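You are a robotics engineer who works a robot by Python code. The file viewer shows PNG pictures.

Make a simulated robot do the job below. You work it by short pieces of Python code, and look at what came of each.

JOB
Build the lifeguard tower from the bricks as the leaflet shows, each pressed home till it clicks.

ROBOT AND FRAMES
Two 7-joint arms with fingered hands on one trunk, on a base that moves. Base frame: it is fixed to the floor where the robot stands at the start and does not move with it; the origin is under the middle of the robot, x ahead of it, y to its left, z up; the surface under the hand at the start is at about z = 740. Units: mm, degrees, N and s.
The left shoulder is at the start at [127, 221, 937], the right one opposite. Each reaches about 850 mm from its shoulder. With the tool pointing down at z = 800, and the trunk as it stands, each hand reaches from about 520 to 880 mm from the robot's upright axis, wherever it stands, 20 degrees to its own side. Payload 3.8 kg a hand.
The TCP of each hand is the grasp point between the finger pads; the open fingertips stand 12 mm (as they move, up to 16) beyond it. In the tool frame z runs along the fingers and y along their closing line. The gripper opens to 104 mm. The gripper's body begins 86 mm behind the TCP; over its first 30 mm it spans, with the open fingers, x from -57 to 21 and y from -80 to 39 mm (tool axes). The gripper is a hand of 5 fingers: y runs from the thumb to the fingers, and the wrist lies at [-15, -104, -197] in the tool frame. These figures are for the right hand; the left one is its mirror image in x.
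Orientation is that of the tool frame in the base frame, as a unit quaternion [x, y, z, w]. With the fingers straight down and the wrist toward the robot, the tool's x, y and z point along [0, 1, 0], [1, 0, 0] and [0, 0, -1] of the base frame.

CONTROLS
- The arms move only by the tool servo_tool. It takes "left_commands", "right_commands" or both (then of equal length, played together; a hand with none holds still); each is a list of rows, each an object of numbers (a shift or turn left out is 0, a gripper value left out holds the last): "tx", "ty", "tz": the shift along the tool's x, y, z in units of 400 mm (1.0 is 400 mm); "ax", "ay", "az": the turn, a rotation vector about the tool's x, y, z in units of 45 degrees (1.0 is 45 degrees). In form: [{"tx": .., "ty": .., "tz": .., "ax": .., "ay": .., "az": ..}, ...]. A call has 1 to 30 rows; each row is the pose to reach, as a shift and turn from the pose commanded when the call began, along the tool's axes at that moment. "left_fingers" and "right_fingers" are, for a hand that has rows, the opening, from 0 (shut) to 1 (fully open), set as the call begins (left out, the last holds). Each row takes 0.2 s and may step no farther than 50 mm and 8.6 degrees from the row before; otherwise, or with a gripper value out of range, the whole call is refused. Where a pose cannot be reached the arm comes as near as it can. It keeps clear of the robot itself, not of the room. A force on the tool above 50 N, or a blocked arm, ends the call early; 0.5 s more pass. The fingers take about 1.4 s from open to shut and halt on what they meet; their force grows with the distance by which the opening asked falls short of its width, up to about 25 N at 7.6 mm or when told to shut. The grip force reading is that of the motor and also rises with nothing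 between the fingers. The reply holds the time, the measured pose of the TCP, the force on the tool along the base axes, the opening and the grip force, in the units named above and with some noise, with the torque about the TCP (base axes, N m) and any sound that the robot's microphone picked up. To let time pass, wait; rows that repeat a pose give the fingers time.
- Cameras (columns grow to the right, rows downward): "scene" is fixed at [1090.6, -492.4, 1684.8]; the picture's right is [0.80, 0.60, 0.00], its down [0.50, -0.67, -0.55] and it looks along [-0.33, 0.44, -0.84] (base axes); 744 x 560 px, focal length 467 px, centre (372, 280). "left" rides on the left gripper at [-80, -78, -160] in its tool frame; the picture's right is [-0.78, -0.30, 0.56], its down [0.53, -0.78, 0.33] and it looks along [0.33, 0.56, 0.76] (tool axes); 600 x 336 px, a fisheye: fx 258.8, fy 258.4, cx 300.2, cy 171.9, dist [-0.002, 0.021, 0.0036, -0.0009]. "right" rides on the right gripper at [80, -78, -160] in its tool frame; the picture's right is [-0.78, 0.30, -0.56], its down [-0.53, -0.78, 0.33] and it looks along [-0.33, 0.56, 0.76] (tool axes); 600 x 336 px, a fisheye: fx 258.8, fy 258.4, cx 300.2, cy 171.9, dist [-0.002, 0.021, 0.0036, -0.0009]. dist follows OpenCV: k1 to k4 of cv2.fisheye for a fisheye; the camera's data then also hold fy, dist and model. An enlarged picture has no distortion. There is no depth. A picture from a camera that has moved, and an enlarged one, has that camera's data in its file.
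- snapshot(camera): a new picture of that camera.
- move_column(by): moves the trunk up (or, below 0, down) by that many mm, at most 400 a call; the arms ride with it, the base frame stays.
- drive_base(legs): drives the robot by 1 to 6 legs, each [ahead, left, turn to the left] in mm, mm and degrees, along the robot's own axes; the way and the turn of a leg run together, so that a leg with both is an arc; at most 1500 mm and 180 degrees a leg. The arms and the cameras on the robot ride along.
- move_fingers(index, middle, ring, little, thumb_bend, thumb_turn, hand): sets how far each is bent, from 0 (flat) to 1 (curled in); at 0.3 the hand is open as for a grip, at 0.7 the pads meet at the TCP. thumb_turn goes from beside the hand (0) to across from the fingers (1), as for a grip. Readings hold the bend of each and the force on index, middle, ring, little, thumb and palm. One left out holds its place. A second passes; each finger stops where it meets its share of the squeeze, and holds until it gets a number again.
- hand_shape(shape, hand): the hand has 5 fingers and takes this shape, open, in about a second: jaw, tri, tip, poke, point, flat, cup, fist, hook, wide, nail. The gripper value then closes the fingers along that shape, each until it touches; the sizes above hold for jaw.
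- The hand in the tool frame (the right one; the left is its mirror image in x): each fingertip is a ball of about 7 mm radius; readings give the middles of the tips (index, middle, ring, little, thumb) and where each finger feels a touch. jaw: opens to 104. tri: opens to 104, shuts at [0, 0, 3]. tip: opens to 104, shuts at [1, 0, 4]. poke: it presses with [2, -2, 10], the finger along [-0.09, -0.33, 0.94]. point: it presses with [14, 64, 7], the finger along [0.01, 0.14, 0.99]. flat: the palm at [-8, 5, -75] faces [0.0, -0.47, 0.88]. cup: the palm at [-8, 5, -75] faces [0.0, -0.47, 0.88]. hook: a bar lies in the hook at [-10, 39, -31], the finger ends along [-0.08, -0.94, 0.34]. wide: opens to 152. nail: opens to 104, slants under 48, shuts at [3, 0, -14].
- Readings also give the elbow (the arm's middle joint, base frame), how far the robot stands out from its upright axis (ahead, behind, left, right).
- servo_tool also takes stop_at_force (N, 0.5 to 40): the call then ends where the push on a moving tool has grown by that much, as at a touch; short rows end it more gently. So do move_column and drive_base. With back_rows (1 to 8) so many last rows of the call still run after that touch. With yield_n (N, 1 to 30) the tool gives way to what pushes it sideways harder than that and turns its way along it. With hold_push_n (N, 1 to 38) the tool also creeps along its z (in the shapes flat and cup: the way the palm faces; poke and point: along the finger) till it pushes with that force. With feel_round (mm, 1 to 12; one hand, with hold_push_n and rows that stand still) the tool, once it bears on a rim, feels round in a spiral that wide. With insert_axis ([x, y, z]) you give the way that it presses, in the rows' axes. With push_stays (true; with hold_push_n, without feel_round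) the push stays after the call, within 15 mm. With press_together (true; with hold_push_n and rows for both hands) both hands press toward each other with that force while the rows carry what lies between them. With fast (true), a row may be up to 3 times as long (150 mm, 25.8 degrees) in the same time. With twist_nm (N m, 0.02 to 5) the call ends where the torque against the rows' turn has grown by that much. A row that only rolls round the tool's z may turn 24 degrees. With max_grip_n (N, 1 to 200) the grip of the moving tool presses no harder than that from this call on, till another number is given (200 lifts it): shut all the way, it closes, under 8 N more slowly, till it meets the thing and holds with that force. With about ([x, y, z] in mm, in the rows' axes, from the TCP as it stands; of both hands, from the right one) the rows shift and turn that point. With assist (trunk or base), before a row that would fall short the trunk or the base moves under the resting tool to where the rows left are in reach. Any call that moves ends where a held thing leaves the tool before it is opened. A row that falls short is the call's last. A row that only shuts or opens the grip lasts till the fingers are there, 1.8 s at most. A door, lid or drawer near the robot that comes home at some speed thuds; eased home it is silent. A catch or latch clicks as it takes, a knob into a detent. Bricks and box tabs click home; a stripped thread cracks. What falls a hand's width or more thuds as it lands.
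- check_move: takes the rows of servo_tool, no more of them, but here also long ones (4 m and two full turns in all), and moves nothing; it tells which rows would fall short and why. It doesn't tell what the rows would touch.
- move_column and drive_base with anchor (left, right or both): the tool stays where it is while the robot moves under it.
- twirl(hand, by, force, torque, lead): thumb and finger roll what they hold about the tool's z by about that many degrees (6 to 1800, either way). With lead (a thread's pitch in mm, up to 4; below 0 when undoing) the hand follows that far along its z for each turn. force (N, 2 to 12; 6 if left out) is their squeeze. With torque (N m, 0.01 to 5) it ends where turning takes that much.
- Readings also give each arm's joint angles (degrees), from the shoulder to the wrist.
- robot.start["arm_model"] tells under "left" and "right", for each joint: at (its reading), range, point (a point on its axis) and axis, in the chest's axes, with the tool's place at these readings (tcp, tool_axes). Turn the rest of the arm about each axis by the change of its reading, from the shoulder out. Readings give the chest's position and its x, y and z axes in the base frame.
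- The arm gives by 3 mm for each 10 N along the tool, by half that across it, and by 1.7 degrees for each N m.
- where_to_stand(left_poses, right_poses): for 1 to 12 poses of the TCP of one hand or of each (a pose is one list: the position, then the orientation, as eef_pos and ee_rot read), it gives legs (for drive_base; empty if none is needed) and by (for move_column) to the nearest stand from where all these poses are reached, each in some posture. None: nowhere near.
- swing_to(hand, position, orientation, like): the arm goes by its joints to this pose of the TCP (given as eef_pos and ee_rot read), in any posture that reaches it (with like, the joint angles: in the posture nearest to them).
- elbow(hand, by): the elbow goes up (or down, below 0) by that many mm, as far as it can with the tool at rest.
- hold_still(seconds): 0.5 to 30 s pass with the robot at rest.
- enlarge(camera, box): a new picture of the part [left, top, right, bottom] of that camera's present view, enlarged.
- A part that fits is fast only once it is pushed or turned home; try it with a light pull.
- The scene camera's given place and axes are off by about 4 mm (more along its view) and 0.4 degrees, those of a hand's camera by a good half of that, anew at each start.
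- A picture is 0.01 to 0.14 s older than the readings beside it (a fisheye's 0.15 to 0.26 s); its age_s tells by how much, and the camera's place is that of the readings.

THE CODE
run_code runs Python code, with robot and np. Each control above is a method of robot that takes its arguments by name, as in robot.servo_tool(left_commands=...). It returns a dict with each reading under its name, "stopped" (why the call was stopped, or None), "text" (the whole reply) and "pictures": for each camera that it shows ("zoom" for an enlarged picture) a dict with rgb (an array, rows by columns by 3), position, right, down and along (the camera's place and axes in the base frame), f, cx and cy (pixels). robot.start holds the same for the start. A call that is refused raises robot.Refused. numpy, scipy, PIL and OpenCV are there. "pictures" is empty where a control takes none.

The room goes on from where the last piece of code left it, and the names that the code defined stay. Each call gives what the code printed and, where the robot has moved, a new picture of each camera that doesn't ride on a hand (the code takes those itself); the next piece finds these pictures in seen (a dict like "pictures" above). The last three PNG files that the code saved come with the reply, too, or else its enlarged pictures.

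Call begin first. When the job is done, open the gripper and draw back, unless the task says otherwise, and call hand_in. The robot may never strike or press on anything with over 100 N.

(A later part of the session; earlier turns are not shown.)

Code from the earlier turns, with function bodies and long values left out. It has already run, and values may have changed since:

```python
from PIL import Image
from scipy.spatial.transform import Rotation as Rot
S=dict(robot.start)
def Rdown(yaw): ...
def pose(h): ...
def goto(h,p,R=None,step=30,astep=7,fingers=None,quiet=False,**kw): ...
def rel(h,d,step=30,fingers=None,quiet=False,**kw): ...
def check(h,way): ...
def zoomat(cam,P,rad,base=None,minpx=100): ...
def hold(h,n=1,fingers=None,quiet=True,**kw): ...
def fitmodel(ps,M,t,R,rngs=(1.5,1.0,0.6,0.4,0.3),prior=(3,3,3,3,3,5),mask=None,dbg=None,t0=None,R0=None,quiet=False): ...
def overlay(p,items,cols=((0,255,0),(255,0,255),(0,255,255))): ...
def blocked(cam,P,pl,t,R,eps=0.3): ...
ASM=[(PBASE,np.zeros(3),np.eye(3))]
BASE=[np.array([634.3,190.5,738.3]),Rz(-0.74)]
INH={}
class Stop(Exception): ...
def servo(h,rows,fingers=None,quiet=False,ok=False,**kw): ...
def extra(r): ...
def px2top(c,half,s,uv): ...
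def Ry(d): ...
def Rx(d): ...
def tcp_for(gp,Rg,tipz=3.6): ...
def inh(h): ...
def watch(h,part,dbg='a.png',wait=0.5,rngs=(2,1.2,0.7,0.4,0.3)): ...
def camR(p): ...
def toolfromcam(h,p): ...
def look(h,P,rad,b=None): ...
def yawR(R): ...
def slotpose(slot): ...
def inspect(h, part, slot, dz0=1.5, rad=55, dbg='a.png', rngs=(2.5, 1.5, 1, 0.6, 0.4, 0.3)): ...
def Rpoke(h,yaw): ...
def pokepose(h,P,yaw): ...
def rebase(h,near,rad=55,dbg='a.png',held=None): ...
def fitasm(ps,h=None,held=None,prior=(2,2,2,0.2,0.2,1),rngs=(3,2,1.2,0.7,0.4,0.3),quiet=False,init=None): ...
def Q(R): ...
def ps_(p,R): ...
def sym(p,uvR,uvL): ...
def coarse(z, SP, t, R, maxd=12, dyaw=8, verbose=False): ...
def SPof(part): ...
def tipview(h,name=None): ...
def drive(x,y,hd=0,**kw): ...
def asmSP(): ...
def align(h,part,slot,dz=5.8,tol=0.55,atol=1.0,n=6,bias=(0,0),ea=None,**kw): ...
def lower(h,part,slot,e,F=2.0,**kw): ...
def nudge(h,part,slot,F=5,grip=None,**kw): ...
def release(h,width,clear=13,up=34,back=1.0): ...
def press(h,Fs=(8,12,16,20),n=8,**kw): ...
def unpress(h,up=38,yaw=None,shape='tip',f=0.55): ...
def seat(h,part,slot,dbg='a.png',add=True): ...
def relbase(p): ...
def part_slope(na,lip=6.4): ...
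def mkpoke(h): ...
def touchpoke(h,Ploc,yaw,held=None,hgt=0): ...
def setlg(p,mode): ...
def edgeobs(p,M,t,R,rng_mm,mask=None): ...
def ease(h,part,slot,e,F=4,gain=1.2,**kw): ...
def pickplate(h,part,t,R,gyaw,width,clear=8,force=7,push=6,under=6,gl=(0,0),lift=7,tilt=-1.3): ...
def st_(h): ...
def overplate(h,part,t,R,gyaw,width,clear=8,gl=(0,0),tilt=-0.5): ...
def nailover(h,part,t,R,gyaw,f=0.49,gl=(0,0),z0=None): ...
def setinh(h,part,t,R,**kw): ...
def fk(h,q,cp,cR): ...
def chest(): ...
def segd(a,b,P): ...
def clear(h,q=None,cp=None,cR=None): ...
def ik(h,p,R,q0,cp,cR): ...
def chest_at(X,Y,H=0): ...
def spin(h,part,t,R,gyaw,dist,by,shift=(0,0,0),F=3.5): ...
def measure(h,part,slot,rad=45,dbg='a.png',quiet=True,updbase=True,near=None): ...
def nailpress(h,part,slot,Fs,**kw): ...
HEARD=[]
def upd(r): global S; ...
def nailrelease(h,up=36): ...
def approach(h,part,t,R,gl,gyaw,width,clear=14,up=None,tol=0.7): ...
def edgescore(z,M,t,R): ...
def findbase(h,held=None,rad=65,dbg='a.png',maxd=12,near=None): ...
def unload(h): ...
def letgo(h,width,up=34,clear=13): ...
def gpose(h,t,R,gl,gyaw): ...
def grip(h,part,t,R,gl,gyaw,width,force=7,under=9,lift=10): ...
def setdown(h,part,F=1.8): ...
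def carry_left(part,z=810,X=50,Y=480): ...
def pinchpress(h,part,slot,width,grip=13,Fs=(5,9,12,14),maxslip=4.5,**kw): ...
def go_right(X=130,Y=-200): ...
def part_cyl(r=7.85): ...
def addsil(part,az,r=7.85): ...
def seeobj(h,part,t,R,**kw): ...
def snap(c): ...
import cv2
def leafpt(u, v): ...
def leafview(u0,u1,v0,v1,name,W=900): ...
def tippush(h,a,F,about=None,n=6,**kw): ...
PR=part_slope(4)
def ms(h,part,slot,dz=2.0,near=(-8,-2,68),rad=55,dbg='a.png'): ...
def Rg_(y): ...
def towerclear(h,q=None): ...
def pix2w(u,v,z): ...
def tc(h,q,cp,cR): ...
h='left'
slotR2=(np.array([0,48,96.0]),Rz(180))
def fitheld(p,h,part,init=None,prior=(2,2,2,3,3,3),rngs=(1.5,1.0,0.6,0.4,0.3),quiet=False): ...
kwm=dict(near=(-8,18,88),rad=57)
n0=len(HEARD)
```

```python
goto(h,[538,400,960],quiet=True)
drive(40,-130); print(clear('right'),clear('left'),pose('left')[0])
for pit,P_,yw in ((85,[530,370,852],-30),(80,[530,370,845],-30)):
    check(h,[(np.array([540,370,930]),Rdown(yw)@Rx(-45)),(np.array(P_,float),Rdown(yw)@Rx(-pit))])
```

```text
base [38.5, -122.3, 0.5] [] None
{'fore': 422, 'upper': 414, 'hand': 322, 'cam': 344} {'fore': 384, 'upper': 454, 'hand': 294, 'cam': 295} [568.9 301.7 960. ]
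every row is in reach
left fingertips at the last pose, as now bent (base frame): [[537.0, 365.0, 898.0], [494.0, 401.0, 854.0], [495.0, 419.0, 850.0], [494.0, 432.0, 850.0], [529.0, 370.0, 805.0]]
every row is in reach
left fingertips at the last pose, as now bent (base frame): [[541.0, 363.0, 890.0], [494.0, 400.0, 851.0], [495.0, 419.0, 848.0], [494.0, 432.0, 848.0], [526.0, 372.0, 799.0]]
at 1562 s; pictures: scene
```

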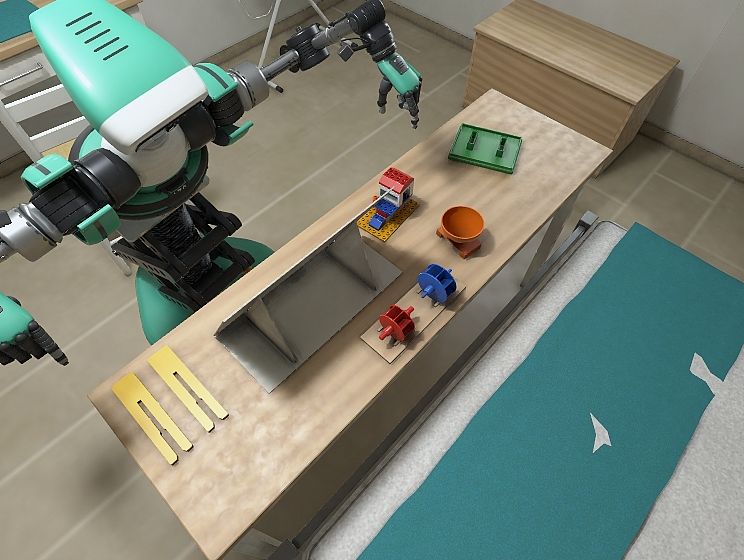

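```python
goto(h,[540,370,930],Rdown(-30)@Rx(-45),step=15,astep=6,quiet=True)
goto(h,[530,365,890],Rdown(-30)@Rx(-85),step=10,astep=5,quiet=True); print(S['left_elbow'],S['left_joint angles'])
goto(h,[530,365,846],step=5,stop_at_force=3,quiet=True)
upd(robot.hold_still(seconds=0.5))
def upright(z,name,P,rad,W=800):
    al=P-z['position']; D=np.linalg.norm(al); al/=D; rt=np.cross(al,[0,0,1]); rt/=np.linalg.norm(rt); dn=np.cross(al,rt)
    u=np.linspace(-rad,rad,W)/D; U,V=np.meshgrid(u,u); d=al+U[...,None]*rt+V[...,None]*dn; w=d@z['along']
    x=z['cx']+z['f']*(d@z['right'])/w; y=z['cy']+z['f']*(d@z['down'])/w
    Image.fromarray(cv2.remap(z['rgb'],x.astype('f4'),y.astype('f4'),cv2.INTER_CUBIC)).save(name)
P=BASE[0]+[0,10,58]; z=look(h,P,100); upright(z,'a.png',P,85); print(z['position'])
P=BASE[0]+[0,16,35]; z=look(h,P,60); upright(z,'b.png',P,55)
P=BASE[0]+[0,32,88]; z=look(h,P,55); upright(z,'c.png',P,50)
```

```text
[75.3, 322.3, 780.1] [169.6, 133.5, -125.9, 100.0, 163.7, -53.6, -87.6]
[336.   383.47 836.17]
at 1568 s; pictures: scene, a.png, b.png, c.png
```

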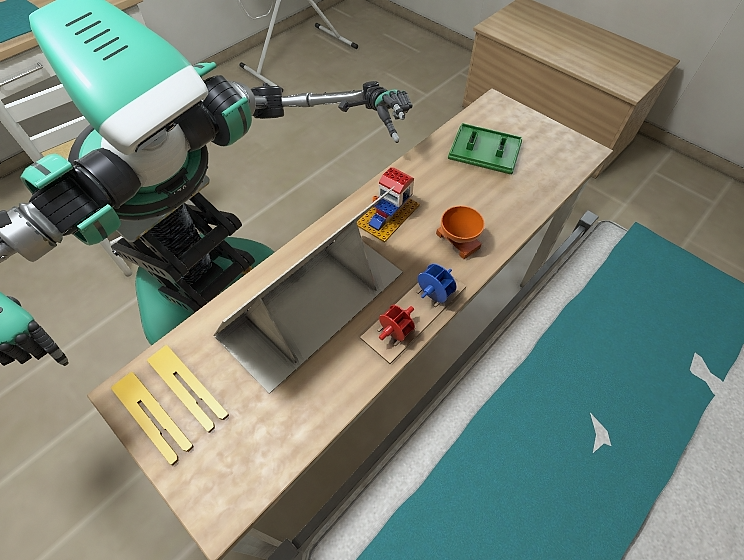

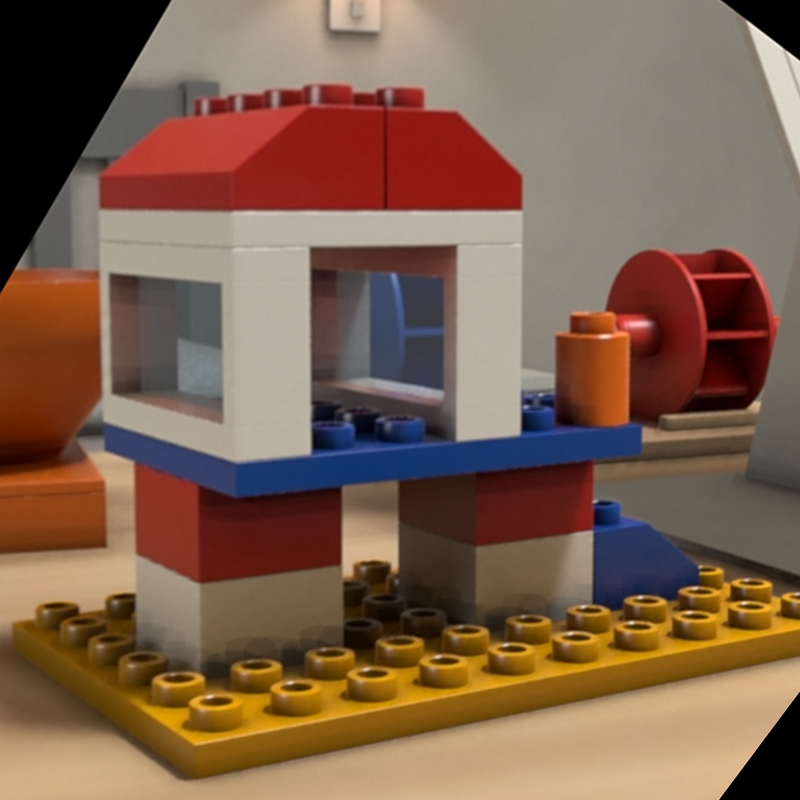

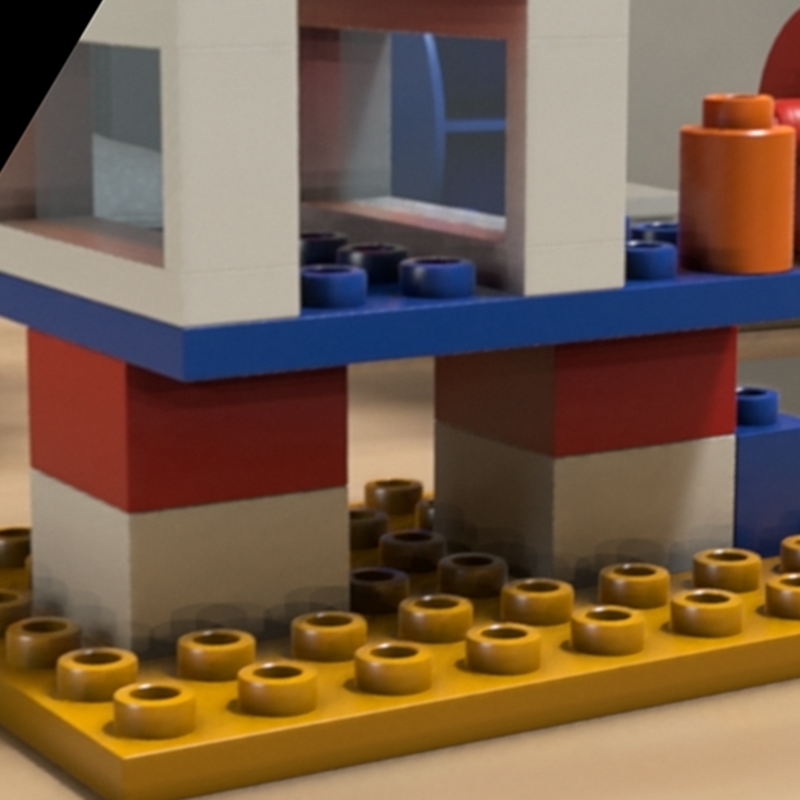

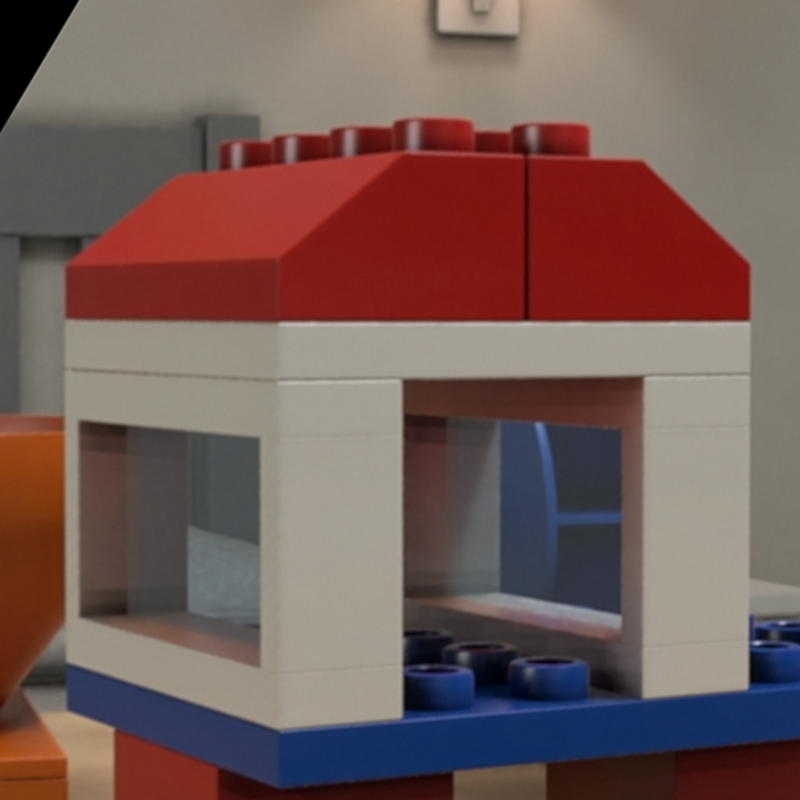

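```python
P=BASE[0]+[0,12,58]; z=look(h,P,82)
M2,t2,R2=fitasm(z,h,None,prior=(3,3,3,1,1,1),quiet=True); print(t2-BASE[0],np.degrees(Rot.from_matrix(R2).as_euler('xyz')))
Image.fromarray(overlay(z,[(M2,t2,R2)])).save('a.png')
for i,(q,a_,b_) in enumerate(ASM):
    ts=t2+R2@a_; Rs=R2@b_; M=q['M']; Pm=M[:,:3]@Rs.T+ts; bl=np.zeros(len(M),bool)
    for q2,a2,b2 in ASM: bl|=blocked(z['position'],Pm,q2['pl'],t2+R2@a2,R2@b2)
    try:
        t1,R1=fitmodel(z,M[~bl],ts,Rs,rngs=(1.0,0.6,0.4,0.3),prior=(.01,.01,2,.01,.01,.01),quiet=True); print(i,np.round(a_,1),'dz %.2f'%(t1-ts)[2],(~bl).sum())
    except Exception as ex: print(i,a_,ex)
P=BASE[0]+[-32,50,90]; z1=look(h,P,30); upright(z1,'b.png',P,24)
```

```text
[ 2.67 -0.54  1.94] [-0.04 -0.11  0.17]
0 [0. 0. 0.] dz 0.06 1225
1 [ 0.  48.   6.4] dz -0.17 179
2 [  0.  -16.    6.4] dz -0.21 180
3 [  0.  -48.    6.4] dz 0.27 127
4 [ 0.  48.  25.6] dz -0.10 146
5 [  0.  -16.   25.6] dz -0.23 104
6 [ 0.  16.  44.8] dz 0.04 460
7 [ 0.   8.  51.2] dz -0.12 343
8 [ 0.  56.  51.2] dz -0.08 438
9 [-24.  -24.   51.2] dz -0.23 112
10 [ 0.  32.  89.6] dz 0.01 406
11 [ 0. 16. 96.] dz -0.02 331
12 [ 0. 48. 96.] dz 0.03 476
at 1568 s; pictures: a.png, b.png
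```

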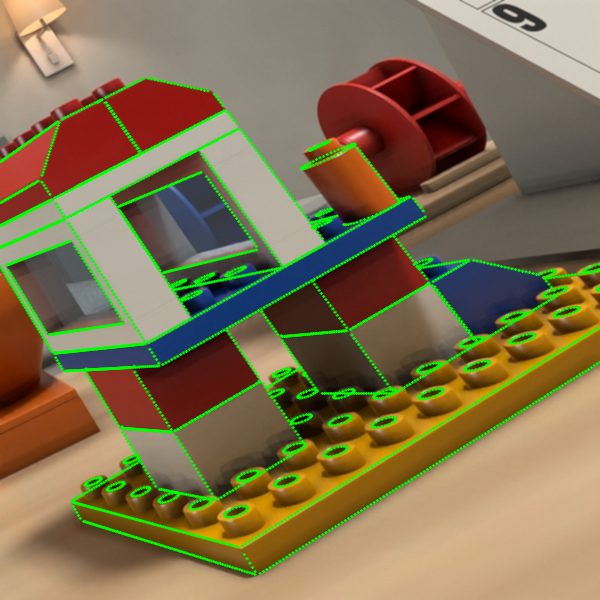

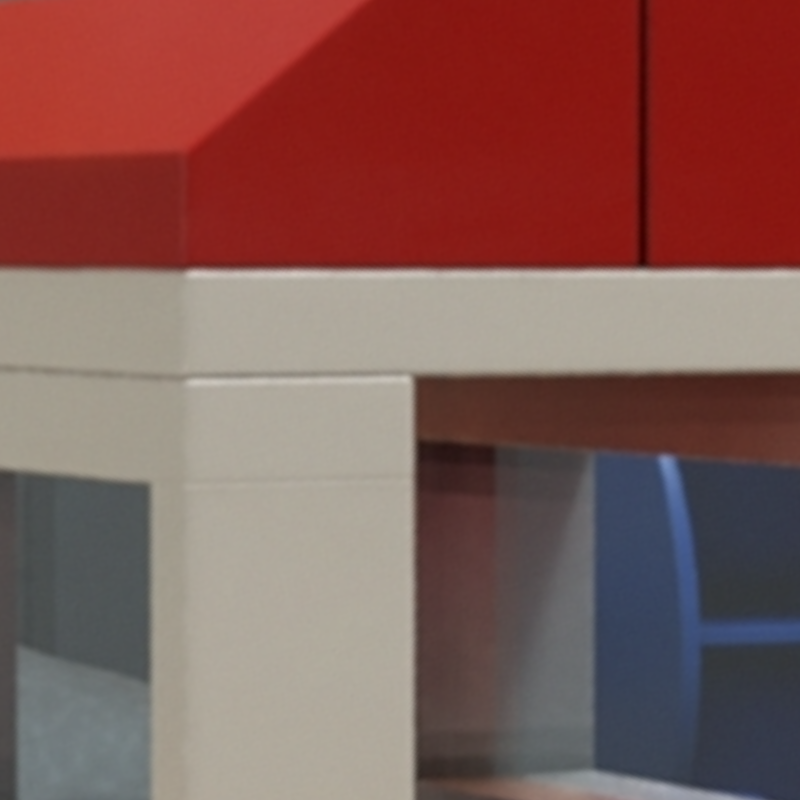

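```python
p,R0=pose(h)
goto(h,[535,370,930],Rdown(-30)@Rx(-50),step=12,astep=5,quiet=True)
goto(h,[520,360,980],Rdown(0),step=15,astep=6,quiet=True)
goto(h,relbase([440,440,990]),Rdown(0),quiet=True)
for hh in ('left','right'):
    upd(robot.hand_shape(shape='jaw',hand=hh)); hold(hh,3,1.0,max_grip_n=200)
upd(robot.hold_still(seconds=2)); print(pose('left')[0],pose('right')[0],S['left_finger_gap'],S['right_finger_gap'],clear('left'),clear('right'),HEARD[-2:])
s0=robot.start['pictures']['scene']['rgb']; s1=snap('scene')
Image.fromarray(np.hstack([s0,s1['rgb']])).save('a.png')
Image.fromarray(((s0.astype(float)+s1['rgb'])/2).astype('u1')).resize((1116,840)).save('b.png')
zz=zoomat('scene',BASE[0]+[0,0,50],110); Image.fromarray(zz['rgb']).save('c.png')
```

```text
[475.  320.9 988.5] [ 463.5 -545.8  984.8] 102.9 96.5 {'fore': 472, 'upper': 454, 'hand': 371, 'cam': 389} {'fore': 423, 'upper': 414, 'hand': 322, 'cam': 344} [(1395.8, 'heard: click'), (1542.4, 'heard: click')]
at 1580 s; pictures: scene, a.png, b.png, c.png
```

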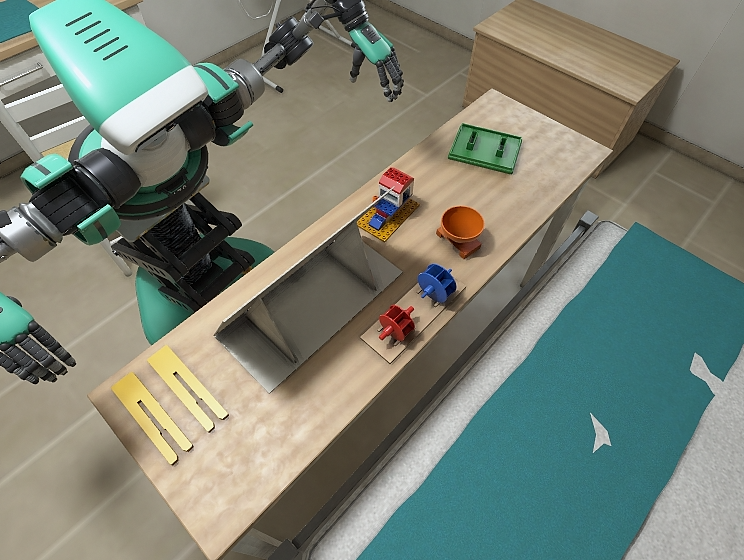

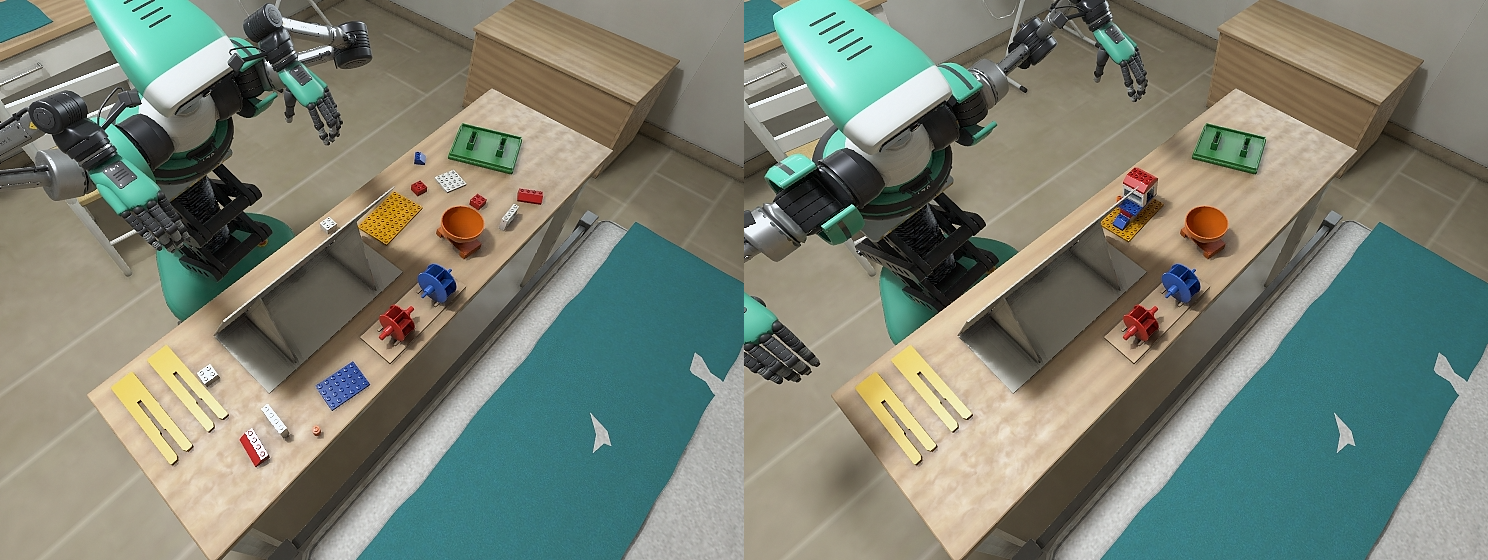

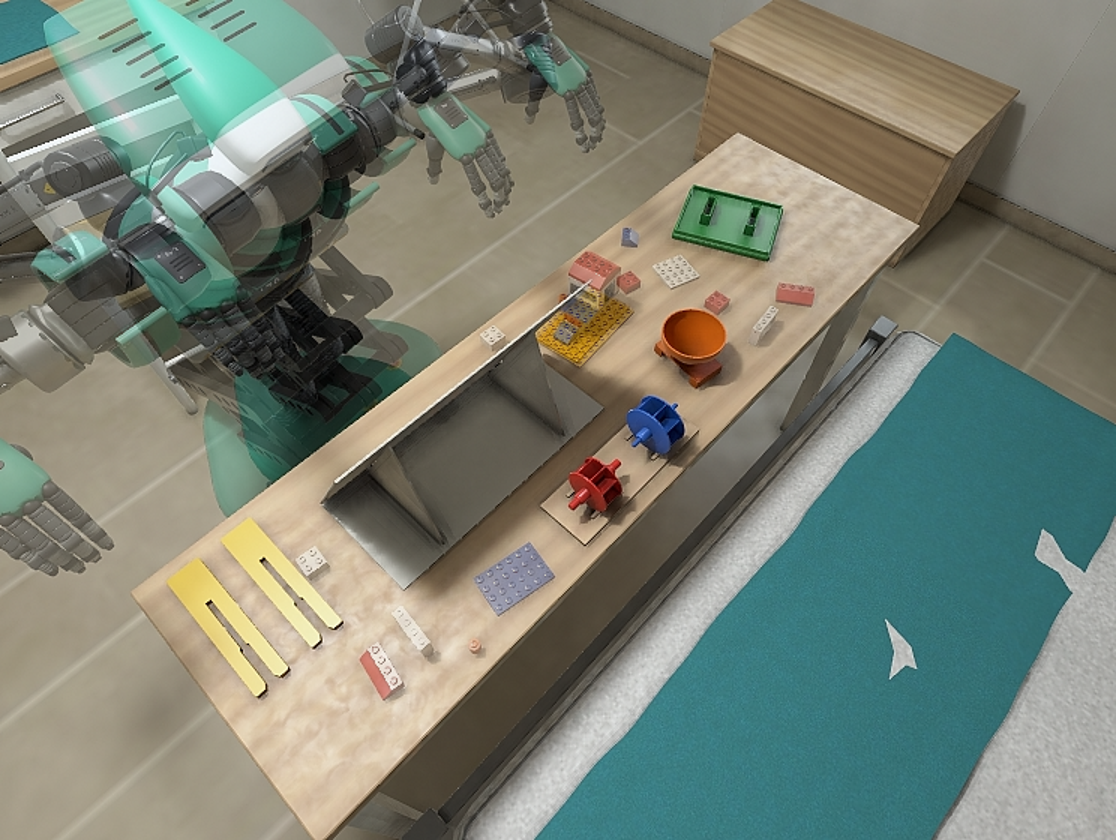

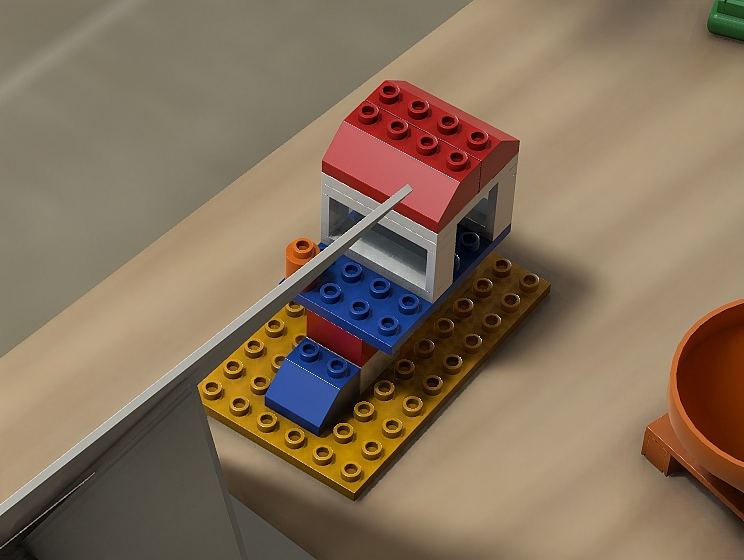

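Request:
hand_in()

```text
Handed in.
```

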